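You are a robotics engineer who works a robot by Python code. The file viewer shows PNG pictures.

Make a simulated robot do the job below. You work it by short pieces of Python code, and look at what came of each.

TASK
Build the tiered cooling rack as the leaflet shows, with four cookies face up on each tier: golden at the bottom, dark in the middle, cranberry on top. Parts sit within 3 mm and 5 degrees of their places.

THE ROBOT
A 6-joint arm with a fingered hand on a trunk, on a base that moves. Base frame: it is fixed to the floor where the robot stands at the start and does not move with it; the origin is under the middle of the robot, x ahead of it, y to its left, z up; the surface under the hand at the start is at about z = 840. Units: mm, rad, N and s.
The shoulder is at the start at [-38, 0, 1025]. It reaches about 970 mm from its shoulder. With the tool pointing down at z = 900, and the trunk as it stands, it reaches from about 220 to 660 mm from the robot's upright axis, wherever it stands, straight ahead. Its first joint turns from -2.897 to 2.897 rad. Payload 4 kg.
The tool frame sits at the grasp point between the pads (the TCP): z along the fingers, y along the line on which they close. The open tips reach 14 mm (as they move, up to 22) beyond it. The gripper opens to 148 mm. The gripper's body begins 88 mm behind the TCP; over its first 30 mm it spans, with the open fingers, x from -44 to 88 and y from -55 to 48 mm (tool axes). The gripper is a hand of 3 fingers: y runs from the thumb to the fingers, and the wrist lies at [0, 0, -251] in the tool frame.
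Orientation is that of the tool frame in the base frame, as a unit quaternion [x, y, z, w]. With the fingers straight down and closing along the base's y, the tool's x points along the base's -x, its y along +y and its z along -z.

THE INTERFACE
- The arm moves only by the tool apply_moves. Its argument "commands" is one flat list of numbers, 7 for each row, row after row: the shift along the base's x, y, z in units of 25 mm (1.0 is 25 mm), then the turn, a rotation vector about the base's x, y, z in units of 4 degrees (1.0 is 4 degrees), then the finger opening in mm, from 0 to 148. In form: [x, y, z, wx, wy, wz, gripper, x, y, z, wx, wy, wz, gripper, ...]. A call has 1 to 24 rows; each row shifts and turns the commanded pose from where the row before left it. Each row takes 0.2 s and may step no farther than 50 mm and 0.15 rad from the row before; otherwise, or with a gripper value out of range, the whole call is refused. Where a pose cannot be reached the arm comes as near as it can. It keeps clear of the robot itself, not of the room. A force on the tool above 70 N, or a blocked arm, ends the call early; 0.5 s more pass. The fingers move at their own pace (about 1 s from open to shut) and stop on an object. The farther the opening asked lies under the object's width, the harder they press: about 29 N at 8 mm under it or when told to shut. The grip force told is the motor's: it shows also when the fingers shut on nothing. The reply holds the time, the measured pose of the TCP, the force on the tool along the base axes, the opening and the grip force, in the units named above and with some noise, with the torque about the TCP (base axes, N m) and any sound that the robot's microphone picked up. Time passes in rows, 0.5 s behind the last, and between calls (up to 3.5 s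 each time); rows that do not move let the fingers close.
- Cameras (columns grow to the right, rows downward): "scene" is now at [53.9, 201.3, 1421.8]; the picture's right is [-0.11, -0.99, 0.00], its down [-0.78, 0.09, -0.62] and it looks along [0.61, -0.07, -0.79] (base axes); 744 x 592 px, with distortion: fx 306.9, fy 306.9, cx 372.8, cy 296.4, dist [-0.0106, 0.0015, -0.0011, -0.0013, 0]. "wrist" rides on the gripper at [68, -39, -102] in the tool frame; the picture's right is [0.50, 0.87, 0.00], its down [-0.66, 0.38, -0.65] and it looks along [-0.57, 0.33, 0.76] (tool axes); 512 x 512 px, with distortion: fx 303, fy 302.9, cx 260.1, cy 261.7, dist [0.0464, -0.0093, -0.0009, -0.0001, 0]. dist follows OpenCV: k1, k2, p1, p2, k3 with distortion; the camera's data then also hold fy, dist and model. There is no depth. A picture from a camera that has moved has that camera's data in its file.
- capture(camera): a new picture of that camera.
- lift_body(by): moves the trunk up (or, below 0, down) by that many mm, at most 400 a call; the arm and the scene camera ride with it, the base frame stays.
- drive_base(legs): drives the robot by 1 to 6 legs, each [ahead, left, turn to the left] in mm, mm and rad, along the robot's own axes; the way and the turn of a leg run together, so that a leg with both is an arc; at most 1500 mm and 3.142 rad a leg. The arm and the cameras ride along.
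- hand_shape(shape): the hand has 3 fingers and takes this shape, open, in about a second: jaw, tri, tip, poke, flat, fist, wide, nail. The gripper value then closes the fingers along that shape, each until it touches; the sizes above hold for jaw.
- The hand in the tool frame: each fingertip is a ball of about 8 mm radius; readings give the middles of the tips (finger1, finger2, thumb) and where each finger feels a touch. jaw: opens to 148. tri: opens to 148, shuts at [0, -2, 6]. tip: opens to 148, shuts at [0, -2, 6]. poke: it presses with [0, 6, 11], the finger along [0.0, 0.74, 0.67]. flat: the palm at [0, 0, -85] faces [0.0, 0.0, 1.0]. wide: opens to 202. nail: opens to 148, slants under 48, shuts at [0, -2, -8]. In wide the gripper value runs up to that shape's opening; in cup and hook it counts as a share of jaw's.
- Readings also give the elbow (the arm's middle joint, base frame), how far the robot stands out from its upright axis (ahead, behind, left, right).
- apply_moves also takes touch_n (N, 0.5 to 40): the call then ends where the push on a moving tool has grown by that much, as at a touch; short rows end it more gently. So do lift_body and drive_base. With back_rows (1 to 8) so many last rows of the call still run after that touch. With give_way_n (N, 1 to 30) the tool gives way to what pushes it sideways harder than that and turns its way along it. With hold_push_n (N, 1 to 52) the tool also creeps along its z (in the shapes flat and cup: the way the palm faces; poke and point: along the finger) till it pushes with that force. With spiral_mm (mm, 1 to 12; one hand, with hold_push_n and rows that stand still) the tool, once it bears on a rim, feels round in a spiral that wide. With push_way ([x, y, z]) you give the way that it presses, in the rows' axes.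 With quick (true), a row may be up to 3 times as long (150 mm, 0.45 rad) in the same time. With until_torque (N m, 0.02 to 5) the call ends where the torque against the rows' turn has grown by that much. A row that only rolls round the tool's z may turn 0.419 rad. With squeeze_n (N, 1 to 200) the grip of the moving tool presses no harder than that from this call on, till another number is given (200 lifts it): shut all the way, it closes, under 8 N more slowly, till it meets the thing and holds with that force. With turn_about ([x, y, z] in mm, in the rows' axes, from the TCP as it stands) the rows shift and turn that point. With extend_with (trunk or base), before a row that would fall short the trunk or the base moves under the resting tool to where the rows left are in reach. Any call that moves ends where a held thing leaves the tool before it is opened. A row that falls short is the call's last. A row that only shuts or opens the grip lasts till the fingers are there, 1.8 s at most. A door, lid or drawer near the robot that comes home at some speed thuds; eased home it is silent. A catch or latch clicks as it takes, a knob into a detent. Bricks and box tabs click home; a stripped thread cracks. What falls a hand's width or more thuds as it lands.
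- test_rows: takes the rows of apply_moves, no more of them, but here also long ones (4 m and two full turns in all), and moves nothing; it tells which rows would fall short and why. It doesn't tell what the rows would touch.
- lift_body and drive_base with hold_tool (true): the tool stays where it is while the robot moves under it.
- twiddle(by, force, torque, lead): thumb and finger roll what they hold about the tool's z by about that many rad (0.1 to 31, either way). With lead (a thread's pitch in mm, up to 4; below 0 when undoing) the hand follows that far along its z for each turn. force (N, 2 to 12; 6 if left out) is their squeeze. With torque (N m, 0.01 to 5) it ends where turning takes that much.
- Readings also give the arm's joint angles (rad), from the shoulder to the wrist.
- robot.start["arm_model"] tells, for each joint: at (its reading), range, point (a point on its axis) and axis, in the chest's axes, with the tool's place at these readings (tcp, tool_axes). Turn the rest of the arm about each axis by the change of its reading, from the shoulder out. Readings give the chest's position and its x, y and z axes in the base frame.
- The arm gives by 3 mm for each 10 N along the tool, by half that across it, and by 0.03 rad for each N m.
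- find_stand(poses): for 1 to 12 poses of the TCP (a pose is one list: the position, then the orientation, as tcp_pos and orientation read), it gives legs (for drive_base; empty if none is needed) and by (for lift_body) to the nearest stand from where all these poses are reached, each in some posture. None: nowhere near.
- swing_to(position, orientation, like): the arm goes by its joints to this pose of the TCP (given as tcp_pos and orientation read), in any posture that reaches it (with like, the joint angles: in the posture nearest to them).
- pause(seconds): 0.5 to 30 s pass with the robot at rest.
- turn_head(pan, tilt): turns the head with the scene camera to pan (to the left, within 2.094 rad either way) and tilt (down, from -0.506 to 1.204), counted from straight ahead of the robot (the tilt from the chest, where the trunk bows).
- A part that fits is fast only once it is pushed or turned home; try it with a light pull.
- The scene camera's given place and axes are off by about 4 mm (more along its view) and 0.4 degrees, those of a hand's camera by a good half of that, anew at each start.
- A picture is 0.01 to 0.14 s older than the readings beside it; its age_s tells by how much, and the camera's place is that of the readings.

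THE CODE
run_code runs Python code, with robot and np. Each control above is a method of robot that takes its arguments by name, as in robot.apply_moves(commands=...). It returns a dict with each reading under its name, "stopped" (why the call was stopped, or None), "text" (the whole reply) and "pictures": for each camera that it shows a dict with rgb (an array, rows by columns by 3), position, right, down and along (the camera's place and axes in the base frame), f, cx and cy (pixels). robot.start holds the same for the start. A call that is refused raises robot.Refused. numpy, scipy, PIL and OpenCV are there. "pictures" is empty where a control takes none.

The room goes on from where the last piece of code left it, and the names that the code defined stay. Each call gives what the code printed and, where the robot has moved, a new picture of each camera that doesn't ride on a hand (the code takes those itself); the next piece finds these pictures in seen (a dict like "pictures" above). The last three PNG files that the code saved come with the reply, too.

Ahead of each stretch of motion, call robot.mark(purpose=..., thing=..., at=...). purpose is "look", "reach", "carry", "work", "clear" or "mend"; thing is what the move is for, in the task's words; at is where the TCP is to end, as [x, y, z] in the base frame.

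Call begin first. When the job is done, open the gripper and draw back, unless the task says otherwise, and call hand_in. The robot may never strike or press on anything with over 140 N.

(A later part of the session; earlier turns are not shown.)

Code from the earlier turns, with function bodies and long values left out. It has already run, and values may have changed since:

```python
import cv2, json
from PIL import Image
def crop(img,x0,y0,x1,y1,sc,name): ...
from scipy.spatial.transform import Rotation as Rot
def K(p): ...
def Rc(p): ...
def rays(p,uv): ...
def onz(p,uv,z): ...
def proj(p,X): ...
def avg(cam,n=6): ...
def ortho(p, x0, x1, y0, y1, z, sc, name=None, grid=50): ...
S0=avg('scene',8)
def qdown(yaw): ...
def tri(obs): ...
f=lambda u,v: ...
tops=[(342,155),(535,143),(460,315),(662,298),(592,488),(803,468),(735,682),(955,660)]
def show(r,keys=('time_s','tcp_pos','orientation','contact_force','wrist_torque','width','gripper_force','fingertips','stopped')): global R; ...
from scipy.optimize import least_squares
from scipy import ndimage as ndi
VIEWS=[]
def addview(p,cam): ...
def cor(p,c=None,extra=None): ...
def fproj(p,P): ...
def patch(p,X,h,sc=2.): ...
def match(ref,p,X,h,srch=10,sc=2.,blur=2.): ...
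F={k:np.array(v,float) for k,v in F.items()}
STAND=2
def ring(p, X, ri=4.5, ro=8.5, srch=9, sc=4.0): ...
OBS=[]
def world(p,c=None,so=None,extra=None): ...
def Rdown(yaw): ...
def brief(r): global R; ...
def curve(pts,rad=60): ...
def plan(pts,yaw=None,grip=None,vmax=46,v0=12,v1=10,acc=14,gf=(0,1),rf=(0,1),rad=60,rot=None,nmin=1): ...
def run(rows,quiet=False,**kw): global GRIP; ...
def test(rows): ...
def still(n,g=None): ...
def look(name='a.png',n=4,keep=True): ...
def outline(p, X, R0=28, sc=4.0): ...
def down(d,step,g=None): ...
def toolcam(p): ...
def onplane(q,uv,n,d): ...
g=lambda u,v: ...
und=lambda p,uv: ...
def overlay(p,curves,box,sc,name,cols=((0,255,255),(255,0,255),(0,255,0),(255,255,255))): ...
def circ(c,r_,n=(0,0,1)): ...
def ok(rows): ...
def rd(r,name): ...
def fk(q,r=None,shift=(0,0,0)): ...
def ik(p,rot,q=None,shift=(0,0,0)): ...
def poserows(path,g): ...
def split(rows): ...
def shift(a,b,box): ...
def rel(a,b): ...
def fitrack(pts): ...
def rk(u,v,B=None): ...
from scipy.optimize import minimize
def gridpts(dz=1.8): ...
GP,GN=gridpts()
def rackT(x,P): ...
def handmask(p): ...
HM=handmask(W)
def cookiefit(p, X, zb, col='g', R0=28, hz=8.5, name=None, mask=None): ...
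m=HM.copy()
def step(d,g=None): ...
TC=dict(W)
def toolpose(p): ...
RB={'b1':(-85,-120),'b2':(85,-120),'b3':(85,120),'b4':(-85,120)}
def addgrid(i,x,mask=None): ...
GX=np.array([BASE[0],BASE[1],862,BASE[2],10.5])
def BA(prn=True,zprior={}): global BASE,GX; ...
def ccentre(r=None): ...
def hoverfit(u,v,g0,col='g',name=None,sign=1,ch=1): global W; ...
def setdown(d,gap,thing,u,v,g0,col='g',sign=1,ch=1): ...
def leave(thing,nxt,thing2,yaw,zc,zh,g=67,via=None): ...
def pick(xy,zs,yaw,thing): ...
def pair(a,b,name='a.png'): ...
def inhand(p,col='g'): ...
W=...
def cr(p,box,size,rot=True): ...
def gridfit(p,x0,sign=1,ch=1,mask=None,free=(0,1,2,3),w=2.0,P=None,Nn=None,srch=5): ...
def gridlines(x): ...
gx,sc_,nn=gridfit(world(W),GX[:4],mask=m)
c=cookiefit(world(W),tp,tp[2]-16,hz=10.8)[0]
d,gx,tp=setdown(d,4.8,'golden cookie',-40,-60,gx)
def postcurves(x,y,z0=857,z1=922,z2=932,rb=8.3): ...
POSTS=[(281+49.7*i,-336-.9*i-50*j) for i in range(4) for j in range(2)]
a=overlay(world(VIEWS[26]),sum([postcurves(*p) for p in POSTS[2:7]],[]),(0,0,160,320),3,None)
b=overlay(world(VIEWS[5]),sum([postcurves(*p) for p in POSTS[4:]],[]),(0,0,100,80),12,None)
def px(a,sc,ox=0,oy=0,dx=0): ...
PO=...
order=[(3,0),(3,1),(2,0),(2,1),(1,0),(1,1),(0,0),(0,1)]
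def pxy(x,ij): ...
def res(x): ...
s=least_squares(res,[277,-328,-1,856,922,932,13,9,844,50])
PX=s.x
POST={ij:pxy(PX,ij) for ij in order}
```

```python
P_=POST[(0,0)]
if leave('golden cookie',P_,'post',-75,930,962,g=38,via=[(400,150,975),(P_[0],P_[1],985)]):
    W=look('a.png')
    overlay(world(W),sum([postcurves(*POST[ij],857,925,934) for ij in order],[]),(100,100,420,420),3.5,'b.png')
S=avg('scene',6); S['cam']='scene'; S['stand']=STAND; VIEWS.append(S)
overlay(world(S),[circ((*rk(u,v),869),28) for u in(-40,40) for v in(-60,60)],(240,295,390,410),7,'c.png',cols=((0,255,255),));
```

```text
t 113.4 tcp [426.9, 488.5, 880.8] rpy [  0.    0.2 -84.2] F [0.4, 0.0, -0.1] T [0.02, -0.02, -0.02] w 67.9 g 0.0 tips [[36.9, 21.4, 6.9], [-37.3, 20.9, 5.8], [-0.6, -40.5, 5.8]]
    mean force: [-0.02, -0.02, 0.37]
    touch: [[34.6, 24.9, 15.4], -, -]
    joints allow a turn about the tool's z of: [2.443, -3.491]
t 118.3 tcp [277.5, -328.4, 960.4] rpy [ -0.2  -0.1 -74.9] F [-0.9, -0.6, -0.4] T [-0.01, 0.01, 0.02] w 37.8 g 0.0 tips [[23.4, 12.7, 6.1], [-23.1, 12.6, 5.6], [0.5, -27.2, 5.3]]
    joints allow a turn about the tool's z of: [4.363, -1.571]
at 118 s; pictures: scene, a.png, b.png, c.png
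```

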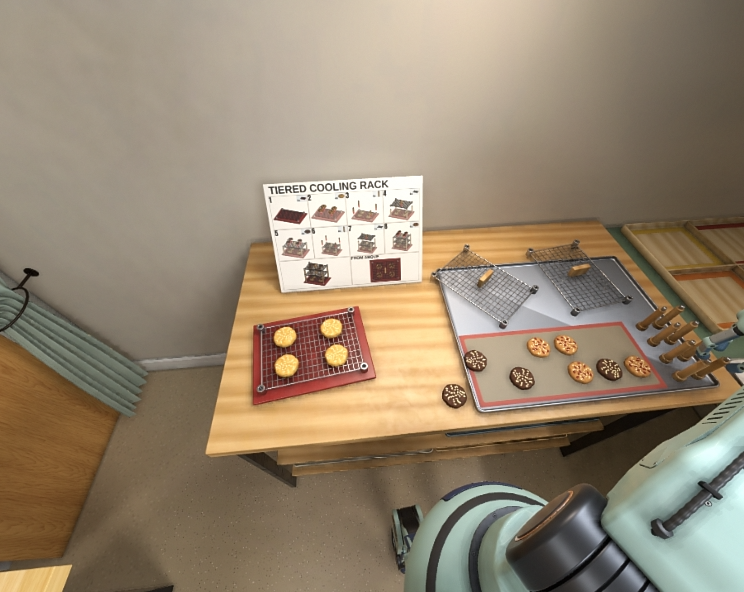

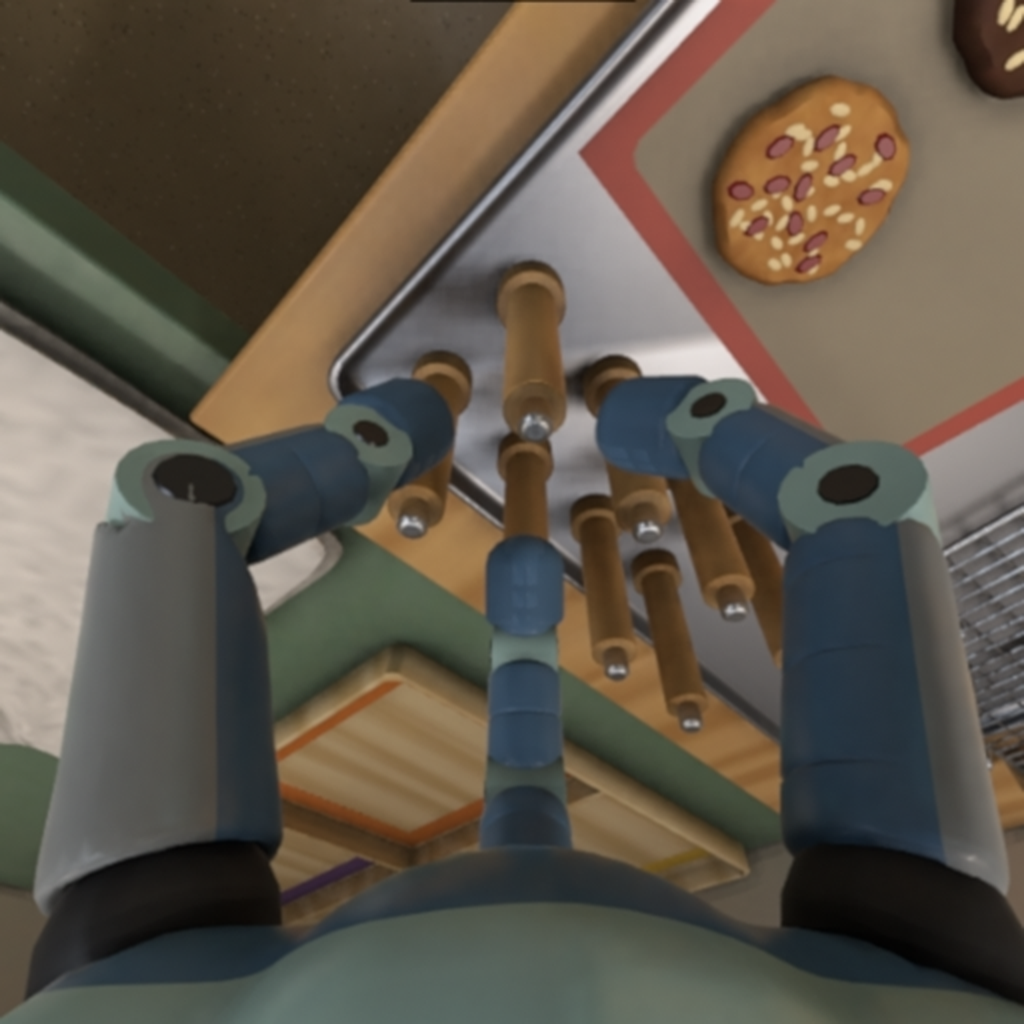

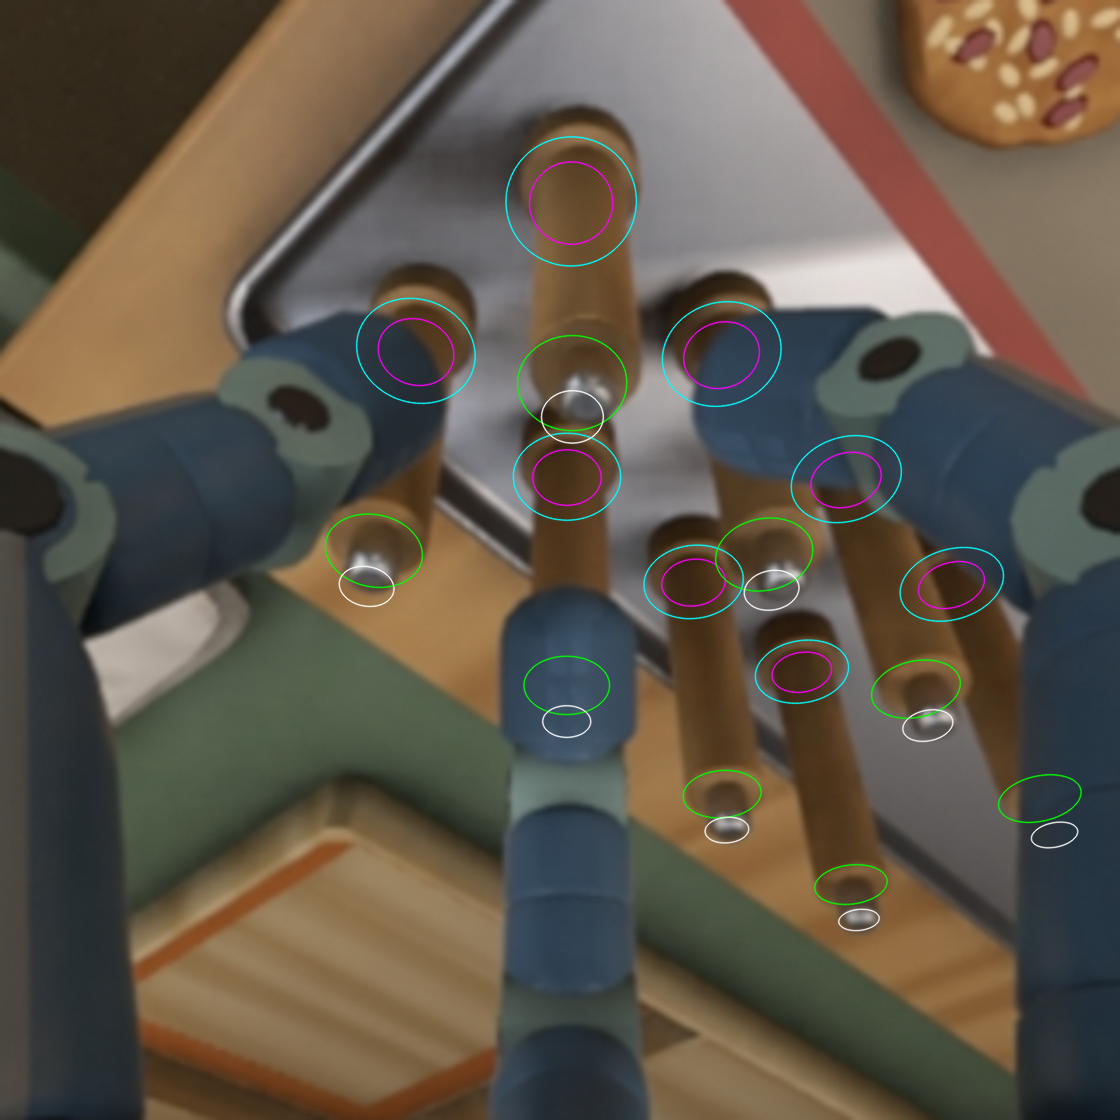

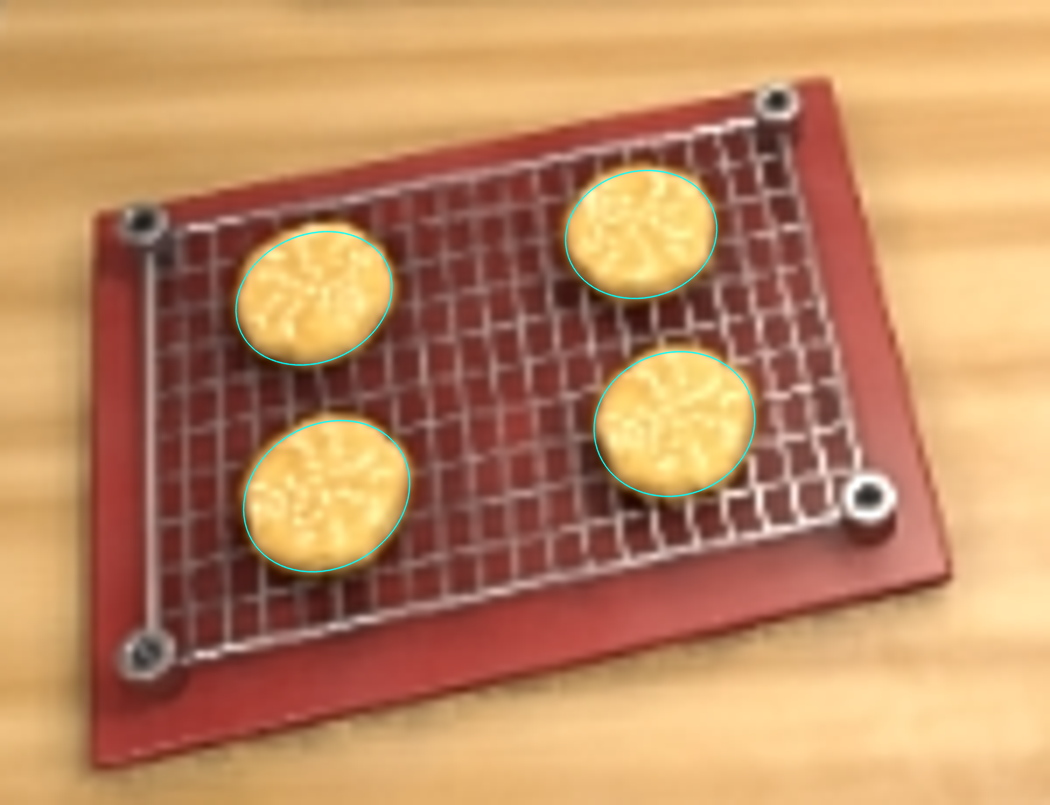

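```python
def grads(p,s=.8):
    L=cv2.cvtColor(p['rgb'],cv2.COLOR_RGB2LAB).astype(np.float32)*[.6,1,1]
    return np.stack([ndi.gaussian_filter(L[...,c],s,order=(0,1)) for c in range(3)]),np.stack([ndi.gaussian_filter(L[...,c],s,order=(1,0)) for c in range(3)])
def fingermask(p):
    a=cv2.GaussianBlur(p['rgb'],(0,0),1).astype(int)
    k=((a[...,2]>a[...,0]*1.35+6)|(a[...,1]>a[...,0]*1.12+4))&HM
    return ndi.binary_dilation(ndi.binary_opening(k,iterations=2),iterations=4)
def edgefit(p,model,x0,steps,srch=None,mask=None,sat=6.,smooth=(1.6,.8)):
    # model(x) -> list of 3D polylines; maximise colour gradient across them
    x=np.array(x0,float); steps=np.array(steps,float)
    def pts(x):
        U=[];N=[]
        for C in model(x):
            q=fproj(p,C); t=np.gradient(q,axis=0); t/=np.linalg.norm(t,axis=1)[:,None]+1e-9; U.append(q); N.append(np.c_[-t[:,1],t[:,0]])
        return np.vstack(U),np.vstack(N)
    for it,sm in enumerate(smooth):
        gx_,gy_=grads(p,sm); U,_=pts(x); Hh,Ww=p['rgb'].shape[:2]
        k=(U[:,0]>3)&(U[:,0]<Ww-4)&(U[:,1]>3)&(U[:,1]<Hh-4)
        if mask is not None: k[k]=~mask[U[k,1].astype(int),U[k,0].astype(int)]
        def cost(y):
            U,N=pts(y*steps); U,N=U[k],N[k]; ij=[U[:,1],U[:,0]]
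            g=np.sqrt(sum((ndi.map_coordinates(gx_[c],ij,order=1,mode='nearest')*N[:,0]+ndi.map_coordinates(gy_[c],ij,order=1,mode='nearest')*N[:,1])**2 for c in range(3)))
            return -np.mean(np.log1p(g*sm/.8/sat*2))
        y=x/steps
        if srch and it==0:
            c=[(cost(y+np.r_[a,b,np.zeros(len(y)-2)]/steps),a,b) for a in np.arange(-srch,srch+.1,1.) for b in np.arange(-srch,srch+.1,1.)]; c.sort(); y=y+np.r_[c[0][1:],np.zeros(len(y)-2)]/steps
        s=minimize(cost,y,method='Nelder-Mead',options=dict(xatol=2e-2,fatol=1e-5,maxfev=1500,initial_simplex=y+np.vstack([np.zeros(len(y)),np.eye(len(y))*(1 if it==0 else .5)]))); x=s.x*steps
    return x,-s.fun,int(k.sum())
def cyl(p,c,r_,z0,z1,ax=(0,0,1),parts='stb',n_=14):
    # c: point of the axis at height 0; silhouette sides (s), full top circle (t), near half of the bottom circle (b)
    ax=np.array(ax,float); ax/=np.linalg.norm(ax); c=np.array(c,float); c=np.r_[c,0] if len(c)==2 else c
    v=p['position']-c; v=v-ax*(v@ax); D=np.linalg.norm(v); e1=v/D; e2=np.cross(ax,e1); al=np.arccos(min(r_/D,.99)); out=[]
    arc=lambda z,a0,a1,k: c+ax*z+r_*(np.outer(np.cos(np.linspace(a0,a1,k)),e1)+np.outer(np.sin(np.linspace(a0,a1,k)),e2))
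    if 's' in parts: out+=[c+np.outer(np.linspace(z0,z1,n_),ax)+r_*(np.cos(al)*e1+sg*np.sin(al)*e2) for sg in(-1,1)]
    if 't' in parts: out.append(arc(z1,-2.2,2.2,22))
    if 'T' in parts: out.append(arc(z1,-np.pi,np.pi,28))
    if 'f' in parts: out.append(arc(z1,al,2*np.pi-al,12))
    if 'b' in parts: out.append(arc(z0,-al,al,14))
    return out
q=world(W); FM=fingermask(W)
def mdl(x):
    out=[]; X=np.r_[x[:3],0,0,0,0,0,0,x[3]]
    for ij in [(0,0),(2,1),(3,1)]:
        c=pxy(X,ij); out+=cyl(q,c,x[7],x[4],x[5])+cyl(q,c,x[8],845,x[4],parts='tb')+cyl(q,c,4.3,x[5],x[6],parts='f')
    for ij in [(0,1),(1,0),(2,0)]:
        c=pxy(X,ij); out+=cyl(q,c,x[7],x[5]-15,x[5],parts='st',n_=5)+cyl(q,c,4.3,x[5],x[6],parts='f')
    return out
x,sc_,nn=edgefit(q,mdl,[277,-324,-.5,48,857,925,933,8.2,11.7],[1,1,.4,.4,1,1,1,.3,.3],srch=3,mask=FM,smooth=(1.6,1.0,.8)); print(x,sc_,nn)
overlay(q,mdl(x),(180,120,400,380),4.5,'a.png',cols=((0,255,255),));
```

```text
[ 277.24 -323.7    -1.46   47.98  856.46  925.69  932.29    8.35   11.79] 1.21701299463813 467
at 118 s; pictures: a.png
```

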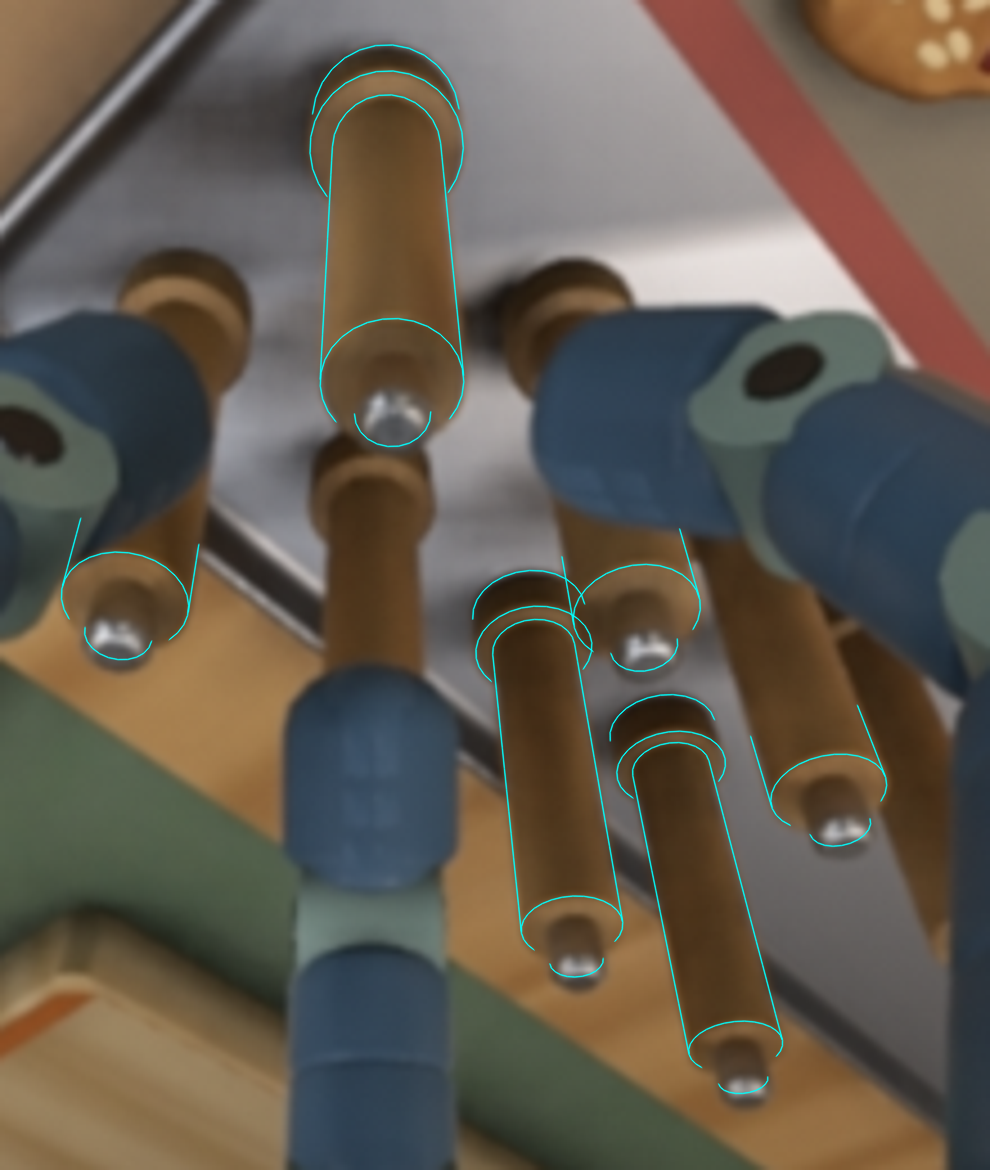

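```python
PX=np.r_[x[:3],0,0,0,0,0,0,x[3]]; POST={ij:pxy(PX,ij) for ij in order}; print(POST)
def grabpost(P_,yaw,z=913):
    robot.mark(purpose='reach',thing='post',at=[P_[0],P_[1],z])
    run(np.vstack([plan([(*P_,945),(*P_,z)],yaw=yaw,grip=32,v0=8,v1=5,acc=6,gf=(0,.3),rad=8),still(2,0)]),squeeze_n=20)
tp=toolpose(W)[0]; print(tp,R['tcp_pos'])
grabpost(POST[(0,0)]+(np.array(R['tcp_pos'])-tp)[:2]/2,-75)
Wp=look('a.png',keep=False)
```

```text
{(3, 0): array([ 421.12, -327.37]), (3, 1): array([ 419.9 , -375.34]), (2, 0): array([ 373.16, -326.15]), (2, 1): array([ 371.94, -374.11]), (1, 0): array([ 325.2 , -324.92]), (1, 1): array([ 323.97, -372.89]), (0, 0): array([ 277.24, -323.7 ]), (0, 1): array([ 276.01, -371.66])}
[ 276.97 -327.6   960.19] [277.5, -328.4, 960.4]
t 121.2 tcp [275.9, -324.5, 911.8] rpy [ -0.1  -0.2 -74.9] F [-0.4, 0.2, -0.4] T [0.0, -0.01, 0.01] w 13.1 g 19.8 tips [[11.7, 7.8, 5.0], [-12.6, 7.2, 5.5], [0.1, -10.9, 5.3]]
    mean force: [-0.22, 0.26, 0.17]
    touch: [[6.9, 5.6, 5.1], [-9.4, 5.8, 5.4], [-1.2, -6.4, 4.6]]
    joints allow a turn about the tool's z of: [4.363, -1.571]
at 121 s; pictures: scene, a.png
```

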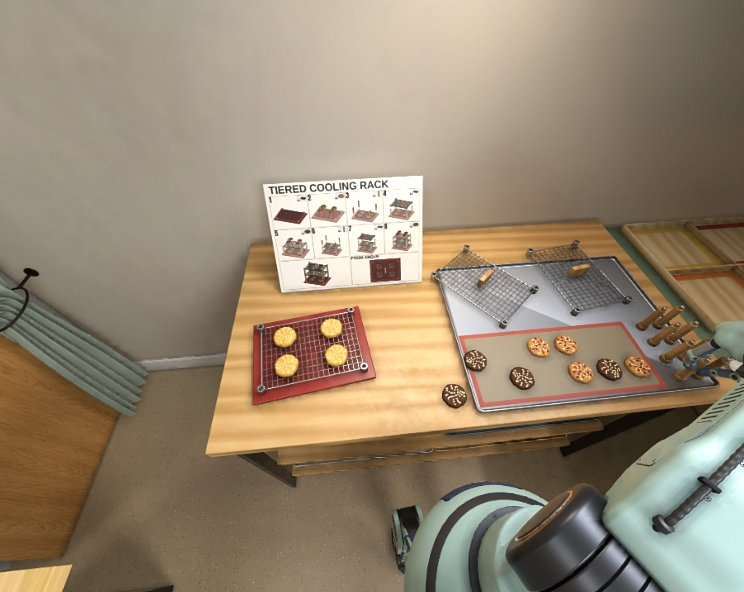

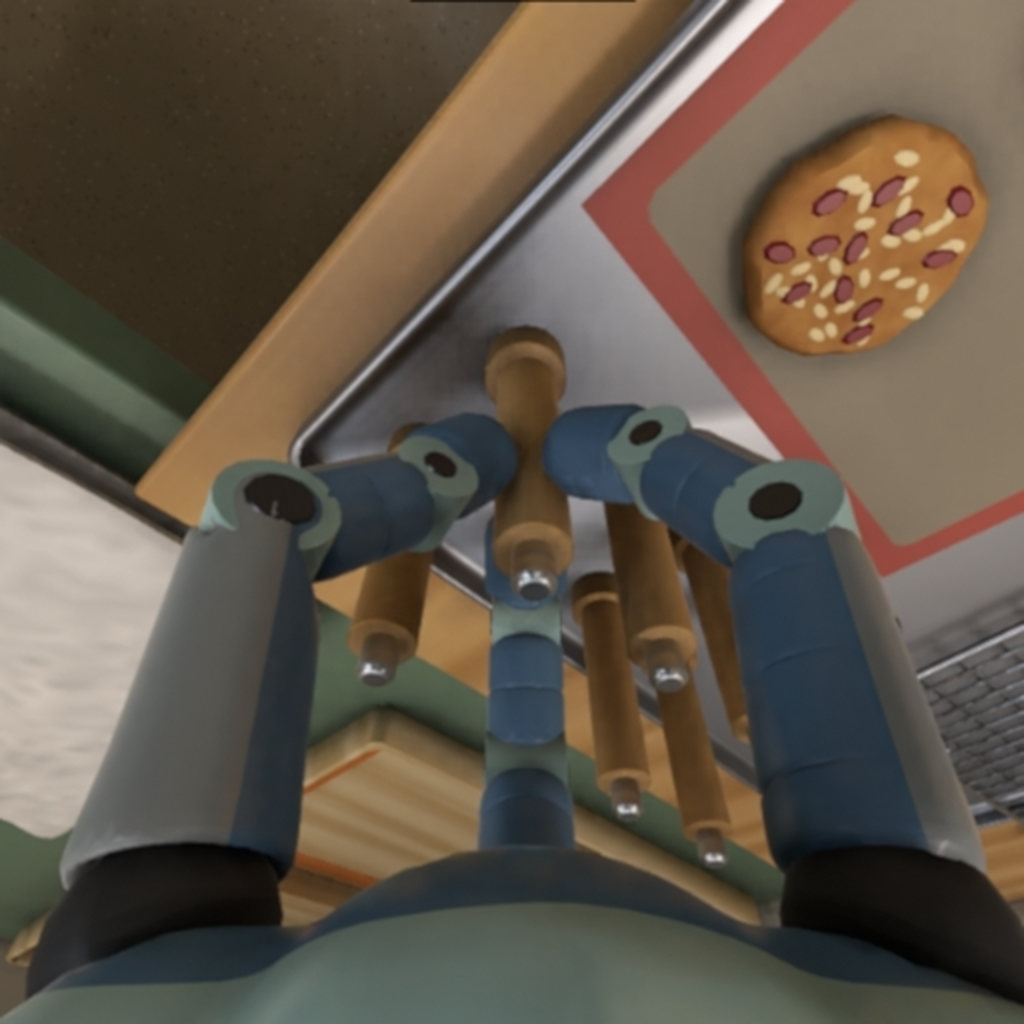

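```python
robot.mark(purpose='carry',thing='post',at=[F['b3'][0],F['b3'][1],928])
run(plan([np.array(R['tcp_pos'])+[0,0,45]],v0=4,v1=8,acc=4,vmax=14))
Wq=look('a.png',keep=False)
crop(Wq['rgb'],220,130,310,320,6,'b.png')
```

```text
t 122.9 tcp [277.7, -324.2, 956.8] rpy [  0.    0.2 -74.9] F [0.3, -0.1, -0.6] T [0.0, 0.01, 0.02] w 13.0 g 19.7 tips [[11.7, 7.8, 5.0], [-12.6, 7.2, 5.5], [0.1, -10.9, 5.3]]
    touch: [[6.9, 5.4, 5.3], [-8.9, 5.8, 4.7], [-0.8, -6.6, 5.2]]
    joints allow a turn about the tool's z of: [4.363, -1.571]
at 123 s; pictures: scene, a.png, b.png
```

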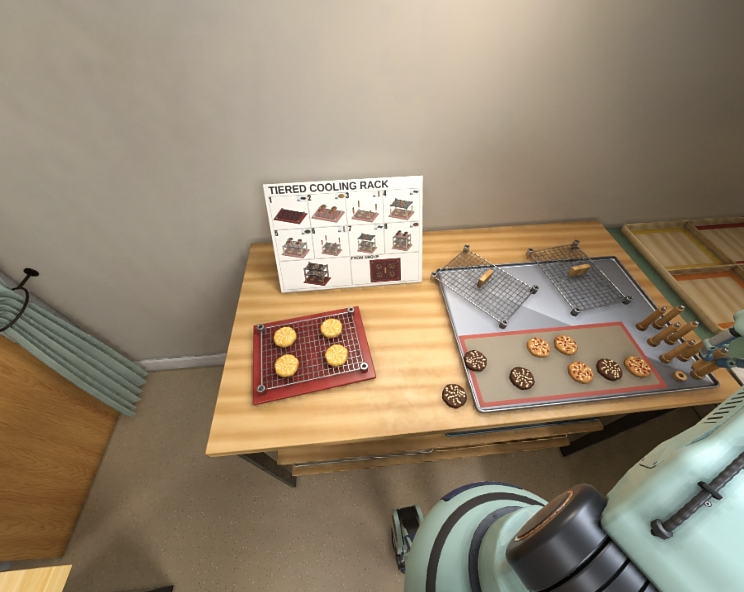

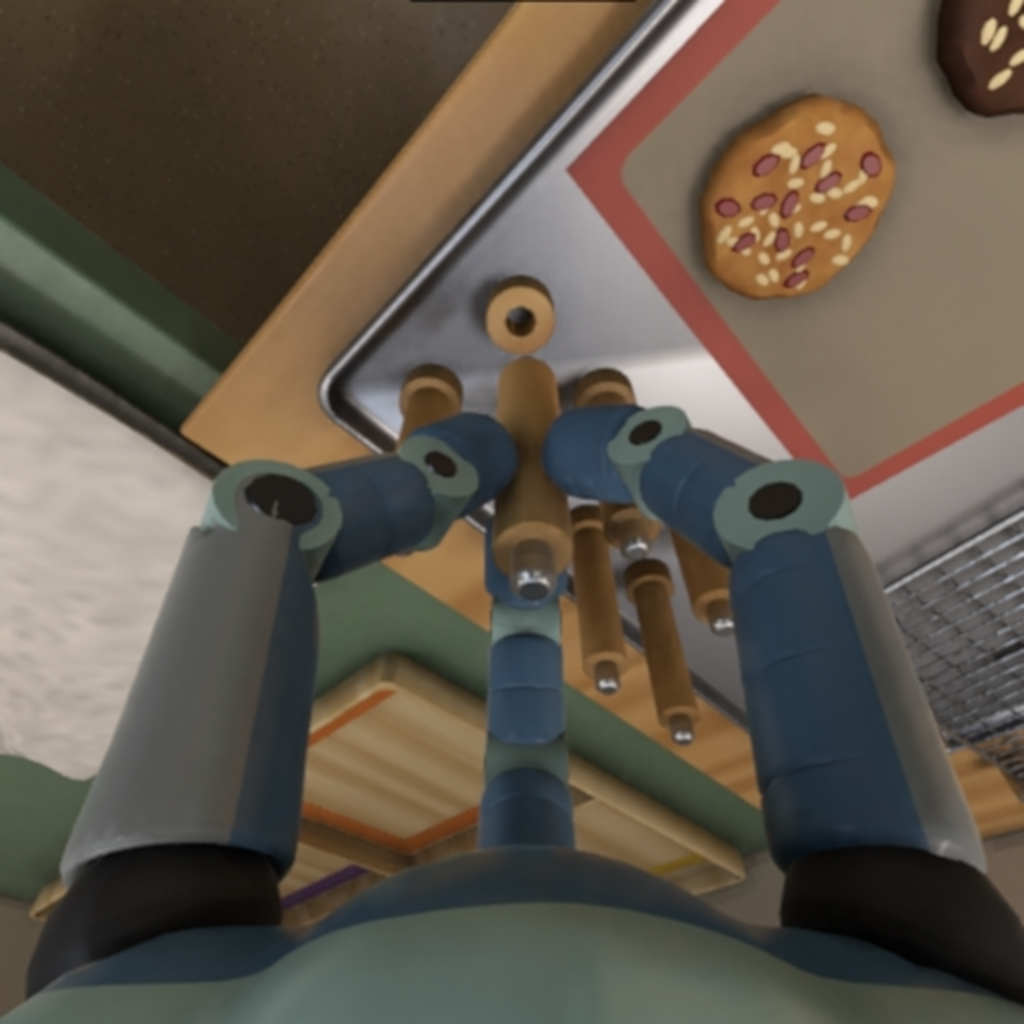

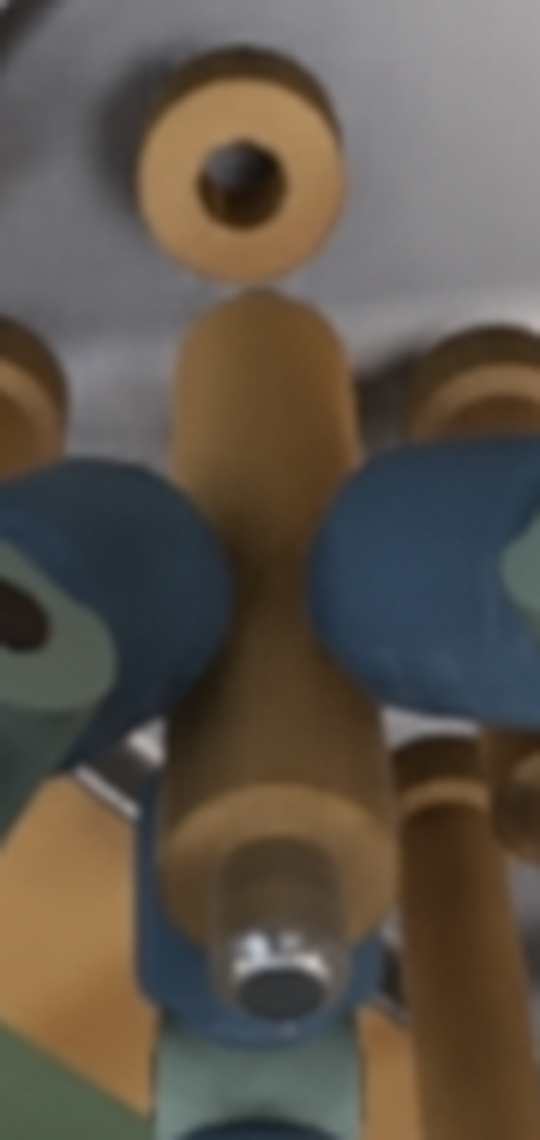

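```python
RP=8.4
def heldpost(p,zb,name=None,x0=(0,1,0,1)):
    q=cor(TC); q['rgb']=p['rgb']; fm=fingermask(p); fm[268:305,250:284]=False
    def mdl(x):
        b=np.array([x[0],x[1],zb]); t=np.array([x[2],x[3],zb-70]); ax=(t-b)/np.linalg.norm(t-b)
        return cyl(q,b,RP,0,70,ax,parts='b')*2+cyl(q,b,RP,0,22,ax,parts='s',n_=8)+cyl(q,b,RP,56,70,ax,parts='st',n_=6)+cyl(q,b,4.6,70,78,ax,parts='s',n_=5)
    best=max([edgefit(q,mdl,np.array(x0)+[a,b,a,b],[.7]*4,mask=fm,smooth=(1.5,.8)) for a,b in((0,0),(1.5,-.8),(-1.5,.8),(.8,1.5),(-.8,-1.5))],key=lambda t:t[1])
    if name: overlay(q,mdl(best[0]),(220,150,310,320),5,name,cols=((0,255,255),))
    return best[0],round(best[1],2)
ZB=toolpose(Wp)[0][2]-856.3; print(ZB)
print(heldpost(Wp,ZB,'a.png')); hp,sc_=heldpost(Wq,ZB,'b.png'); print(hp,sc_)
tp,M=toolpose(Wp); print('bottom in world at grasp',tp+M@[hp[0],hp[1],ZB])
```

```text
57.00992878253828
(array([-0.66,  1.61, -1.72,  3.48]), np.float64(0.96))
[-0.59  2.15 -1.66  3.44] 1.22
bottom in world at grasp [ 277.8 -324.7  856.3]
at 123 s; pictures: a.png, b.png
```

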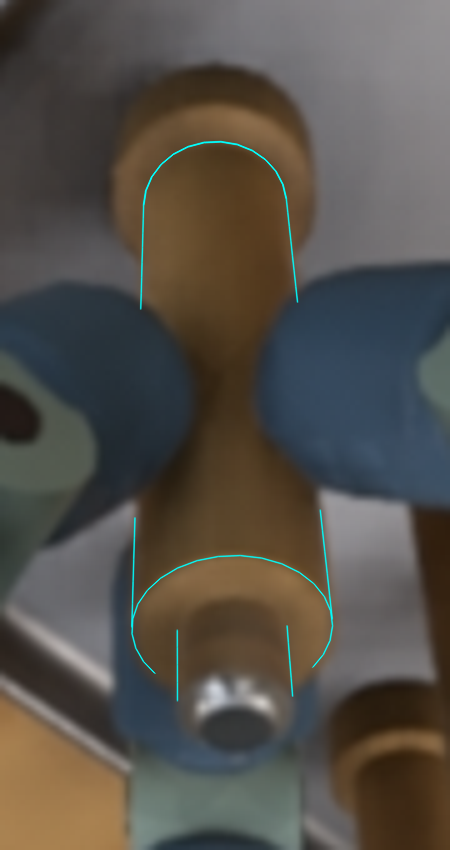

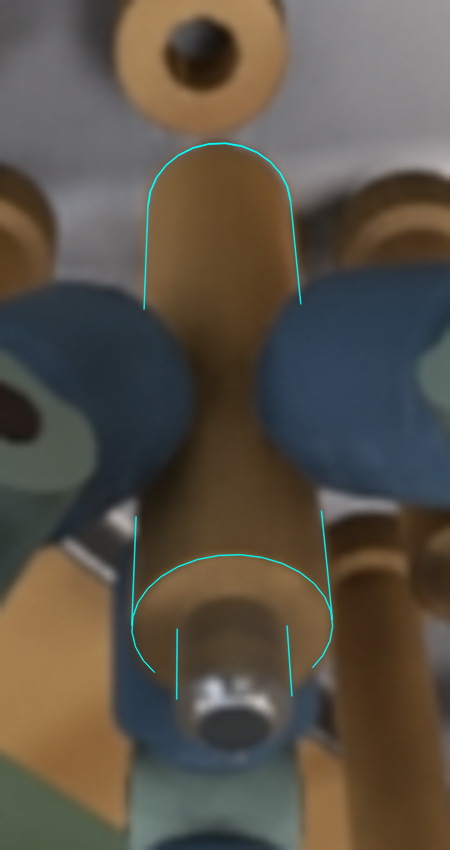

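```python
def postaxis(hp,zb,M):
    b=np.array([hp[0],hp[1],zb]); t=np.array([hp[2],hp[3],zb-70]); return M@b,M@((t-b)/np.linalg.norm(t-b))
def upright(hp,zb,yaw,k=1.):
    M=Rdown(yaw); _,a=postaxis(hp,zb,M.as_matrix()); return Rot.from_rotvec(k*np.cross(a,[0,0,1]))*M
def tohole(S_,hp,zb,yaw,gap=11,via=(),zc=965,v0=8):
    rot=upright(hp,zb,yaw,.8); b,a=postaxis(hp,zb,rot.as_matrix()); T_=np.array(S_)+[0,0,10+gap]-b
    rows=plan(list(via)+[(T_[0],T_[1],max(zc,T_[2]+8)),T_],rot=rot,v0=v0,v1=5,vmax=36,acc=9,rad=40,rf=(0,.85))
    print(len(rows),'rows')
    if len(rows)<=24 and ok(rows): run(rows); return True
robot.mark(purpose='carry',thing='post',at=[F['b3'][0],F['b3'][1],929])
rows=plan([(290,-250,966),(410,130,966)],yaw=-50,v0=10,v1=14,vmax=36,acc=9)
if ok(rows):
    run(rows)
    if not R['stopped'] and tohole(F['b3'],hp,ZB,-20,v0=14):
        W=look('a.png'); hp,sc_=heldpost(W,ZB,'b.png',hp); print(hp,sc_)
```

```text
t 126.6 tcp [410.3, 131.3, 968.6] rpy [  0.2  -0.1 -50.2] F [0.4, 0.2, 0.4] T [0.02, 0.0, 0.03] w 13.0 g 19.7 tips [[11.4, 6.7, 5.6], [-12.6, 7.2, 5.5], [0.1, -10.9, 5.3]]
    touch: [[6.9, 4.7, 4.2], [-9.0, 4.5, 5.1], [-0.9, -6.9, 4.8]]
    joints allow a turn about the tool's z of: [4.014, -1.92]
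19 rows
t 130.8 tcp [529.8, 681.5, 947.8] rpy [  0.6  -0.6 -20. ] F [0.7, -0.9, -0.9] T [-0.01, -0.04, 0.04] w 13.1 g 20.3 tips [[11.4, 6.7, 5.6], [-12.6, 7.2, 5.5], [0.1, -10.9, 5.3]]
    touch: [[6.8, 4.9, 5.1], [-9.1, 6.4, 4.7], [-1.1, -5.8, 5.2]]
    joints allow a turn about the tool's z of: [3.491, -2.443]
[-1.4   2.08 -1.93  3.63] 1.38
at 131 s; pictures: scene, a.png, b.png
```

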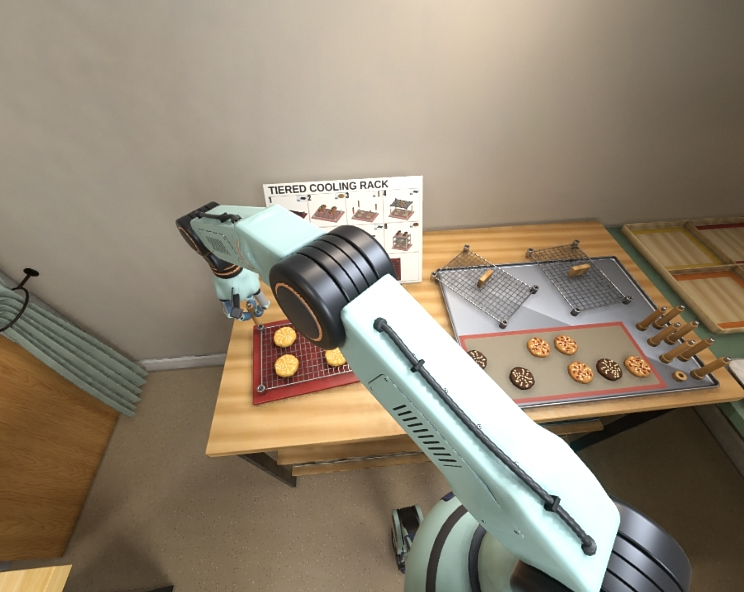

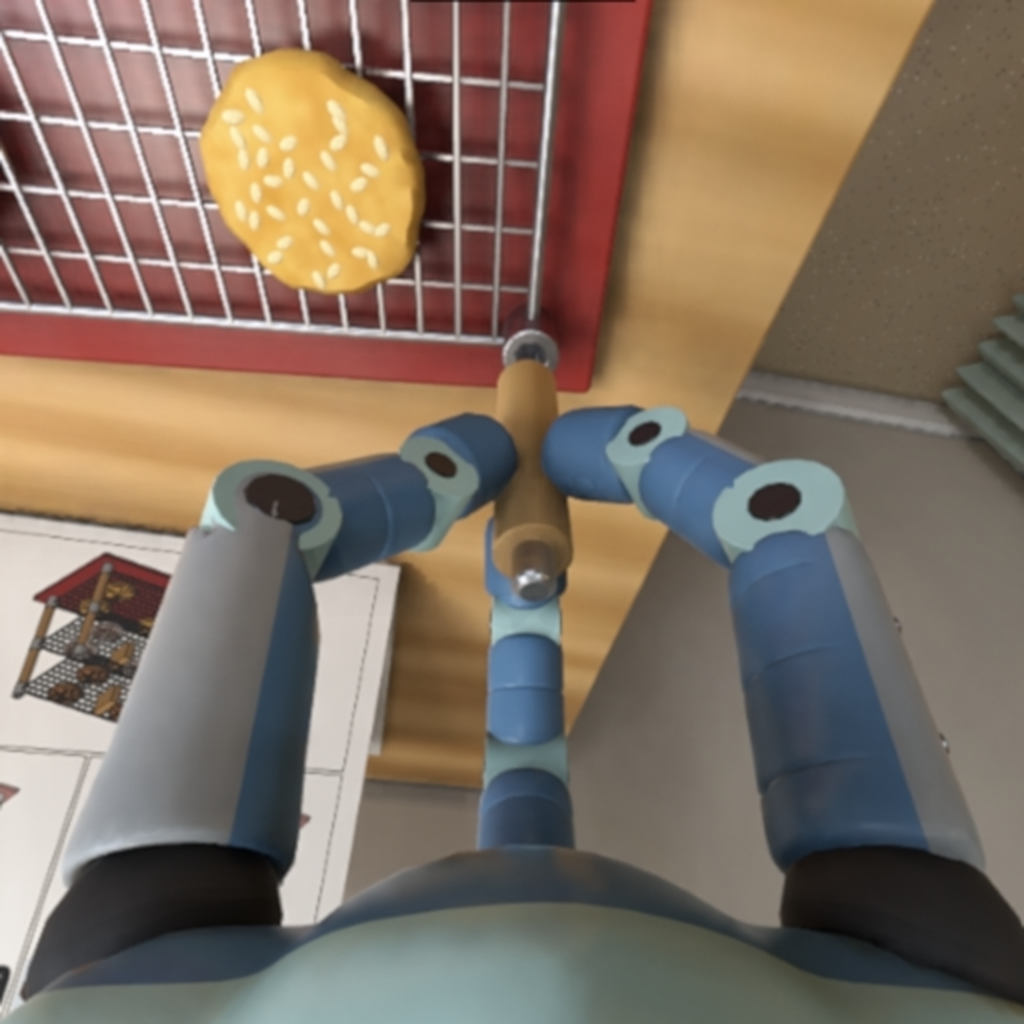

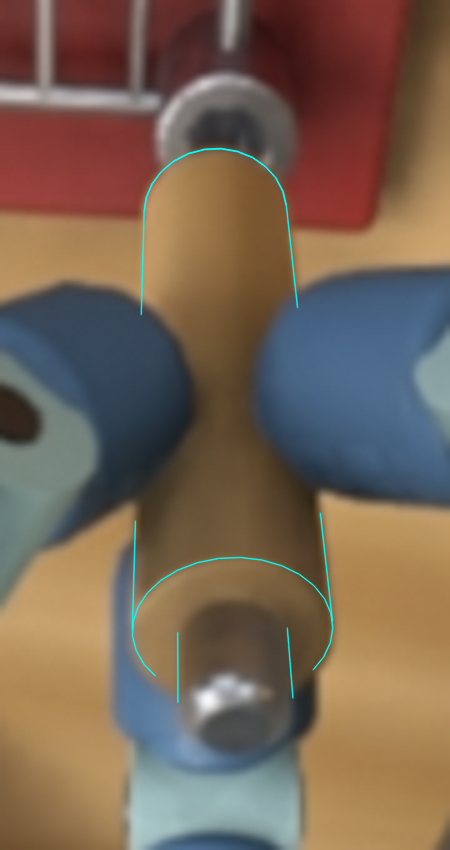

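```python
def cookiemask(q,g,z=6):
    mm=np.zeros((512,512),np.uint8)
    for u in(-40,40):
        for v in(-60,60):
            uv=fproj(q,rackT(g,circ((u,v,z),34)))
            if uv.min()>-900: cv2.fillPoly(mm,[uv.astype(np.int32)],1)
    return mm>0
def holeaim(k,g0,hp,zb,name='a.png',sign=1,ch=1,useg=True):
    q=world(W); tp,M=toolpose(W); mm=HM|cookiemask(q,g0); mm[170:,243:285]=True
    gx,sc_,nn=gridfit(q,g0,mask=mm,sign=sign,ch=ch,srch=4) if useg else (np.array(g0),0,0)
    S_=rackT(gx,[(*RB[k],GX[4])])[0]
    b,a=postaxis(hp,zb,M); b=b+tp; pin=b-10*a
    pm=np.zeros((512,512),np.uint8); cv2.fillConvexPoly(pm,cv2.convexHull(fproj(q,np.vstack([circ(b,RP+1.2),circ(b+70*a,RP+1.2)])).astype(np.int32)),1)
    mdl=lambda x:[circ((x[0],x[1],S_[2]),9.2),circ((x[0],x[1],S_[2]),5.3)]
    x,s2,n2=edgefit(q,mdl,S_[:2],[.5,.5],srch=2,mask=(pm>0)|fingermask(W),smooth=(1.,.7))
    print('grid',gx,round(sc_,2),nn,'socket by grid',S_,'by ring',x,round(s2,2),n2,'pin',pin,'tilt',np.degrees(a[:2]),'tool',tp)
    if name: overlay(q,mdl(x)+mdl(S_)+[circ((pin[0],pin[1],S_[2]),4.6)],(230,140,300,210),10,name,cols=((0,255,255),(0,255,255),(255,0,255),(255,0,255),(0,255,0)))
    return np.r_[(x*2+S_[:2])/3,S_[2]]-pin,gx
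d,gx=holeaim('b3',GX[:4],hp,ZB); print(d)
```

```text
grid [462.5  557.92 862.34   6.28] 0.94 145 socket by grid [533.85 686.5  871.82] by ring [533.74 686.32] 1.58 81 pin [533.14 684.54 881.17] tilt [0.11 0.71] tool [530.41 682.86 948.14]
[ 0.63  1.83 -9.35]
at 131 s; pictures: a.png
```

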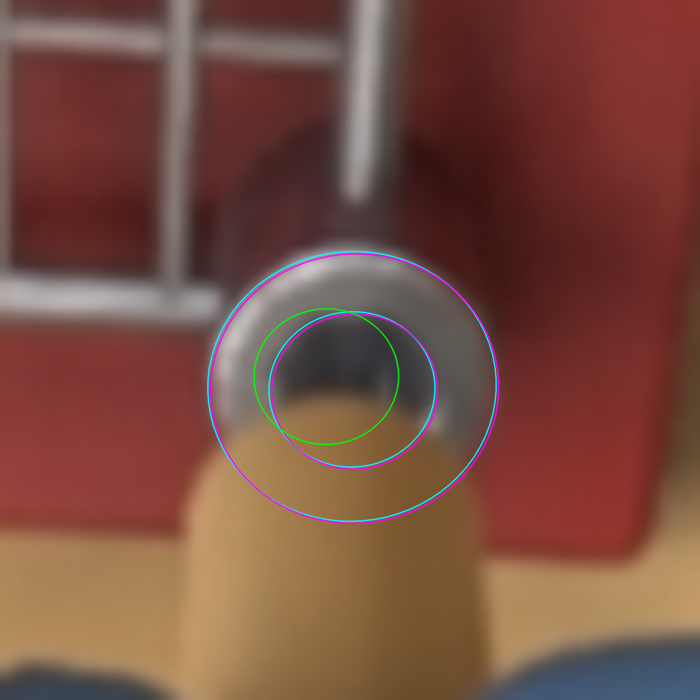

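```python
addgrid(len(VIEWS)-1,gx,HM|cookiemask(world(W),gx))
robot.mark(purpose='carry',thing='post',at=[R['tcp_pos'][0]+d[0],R['tcp_pos'][1]+d[1],929])
z0=R['tcp_pos'][2]; print('rim at',z0+d[2],'home at',z0+d[2]-10)
run(np.vstack([step((d[0],d[1],-3)),step((0,0,d[2]+3+1.5)),down(15,1.5)]),touch_n=5)
W=look('a.png',keep=False); print(toolpose(W)[0])
```

```text
rim at 938.4489650028512 home at 928.4489650028512
t 133.6 tcp [531.7, 684.6, 928.4] rpy [  0.7  -0.8 -19.9] F [1.0, -0.2, 3.4] T [0.0, -0.05, 0.01] w 12.6 g 19.6 tips [[11.4, 6.7, 5.6], [-12.6, 7.2, 5.5], [0.1, -10.9, 5.3]]
    touch: [[7.4, 5.2, 4.8], [-9.2, 5.9, 4.9], [-0.5, -6.0, 4.5]]
    joints allow a turn about the tool's z of: [3.491, -2.443]
[530.17 683.34 928.7 ]
at 134 s; pictures: scene, a.png
```

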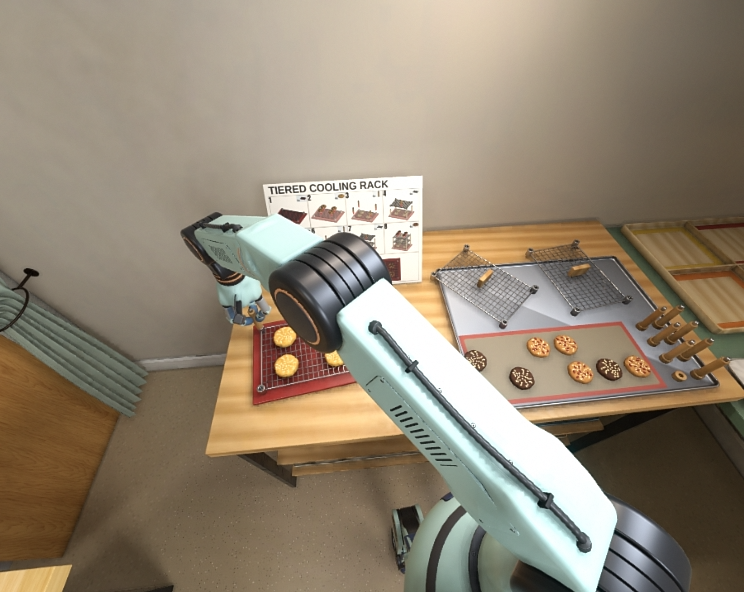

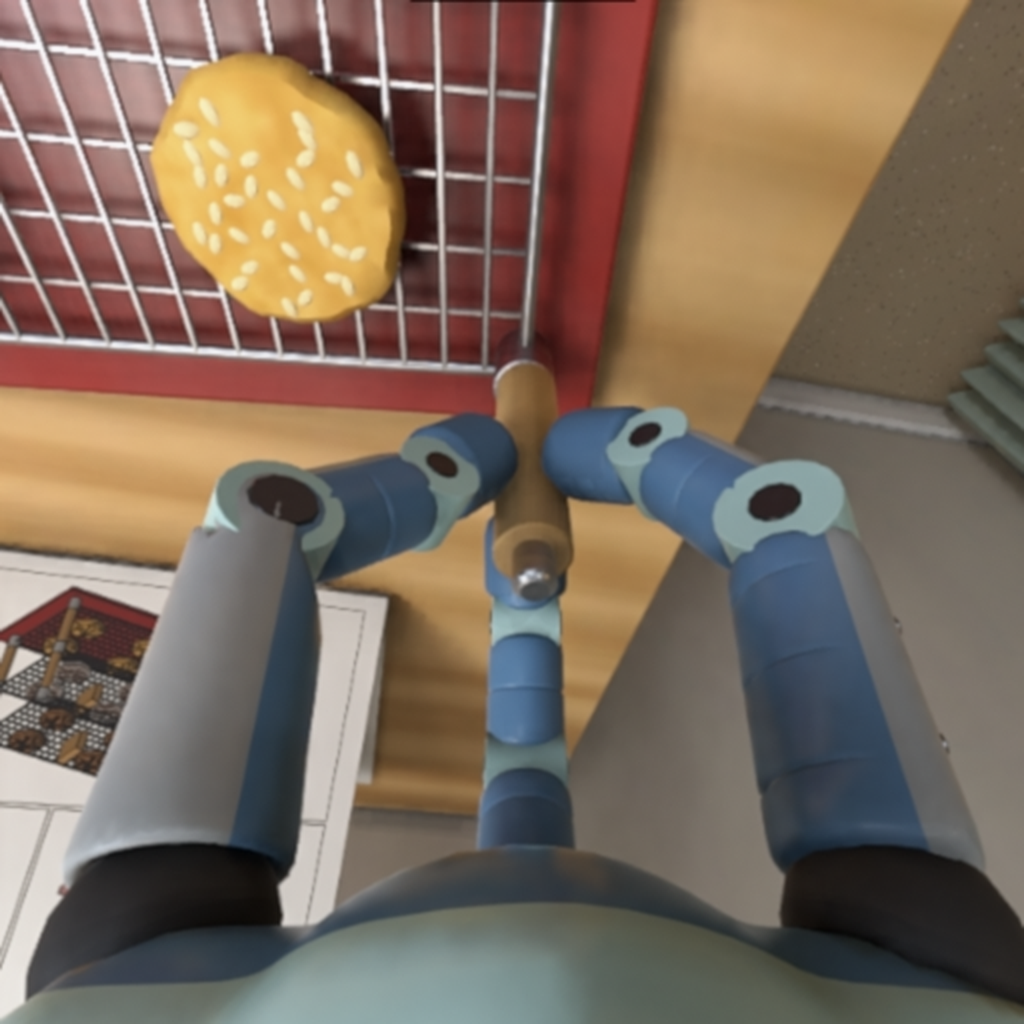

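```python
robot.mark(purpose='work',thing='post',at=list(R['tcp_pos']))
Wpre=W
run(still(5),hold_push_n=16)
W=look(None,keep=False); print(toolpose(W)[0],heldpost(W,ZB,None,hp))
Image.fromarray(np.hstack([cr(p,(225,145,305,310),(480,990),False) for p in (Wpre,W)])).save('a.png')
```

```text
t 134.8 tcp [532.3, 683.6, 927.8] rpy [  1.1  -0.7 -19.9] F [1.0, -1.3, 15.0] T [-0.01, -0.04, -0.02] w 13.1 g 20.6 tips [[11.4, 6.7, 5.6], [-12.6, 7.2, 5.5], [0.1, -10.9, 5.3]]
    mean force: [1.4, -0.65, 12.62]
    touch: [[7.7, 4.8, 5.6], [-8.8, 5.8, 4.8], [-0.1, -6.5, 5.0]]
    joints allow a turn about the tool's z of: [3.491, -2.443]
[530.75 684.12 926.03] (array([-1.41,  1.5 , -2.74,  4.17]), np.float64(1.44))
at 135 s; pictures: scene, a.png
```

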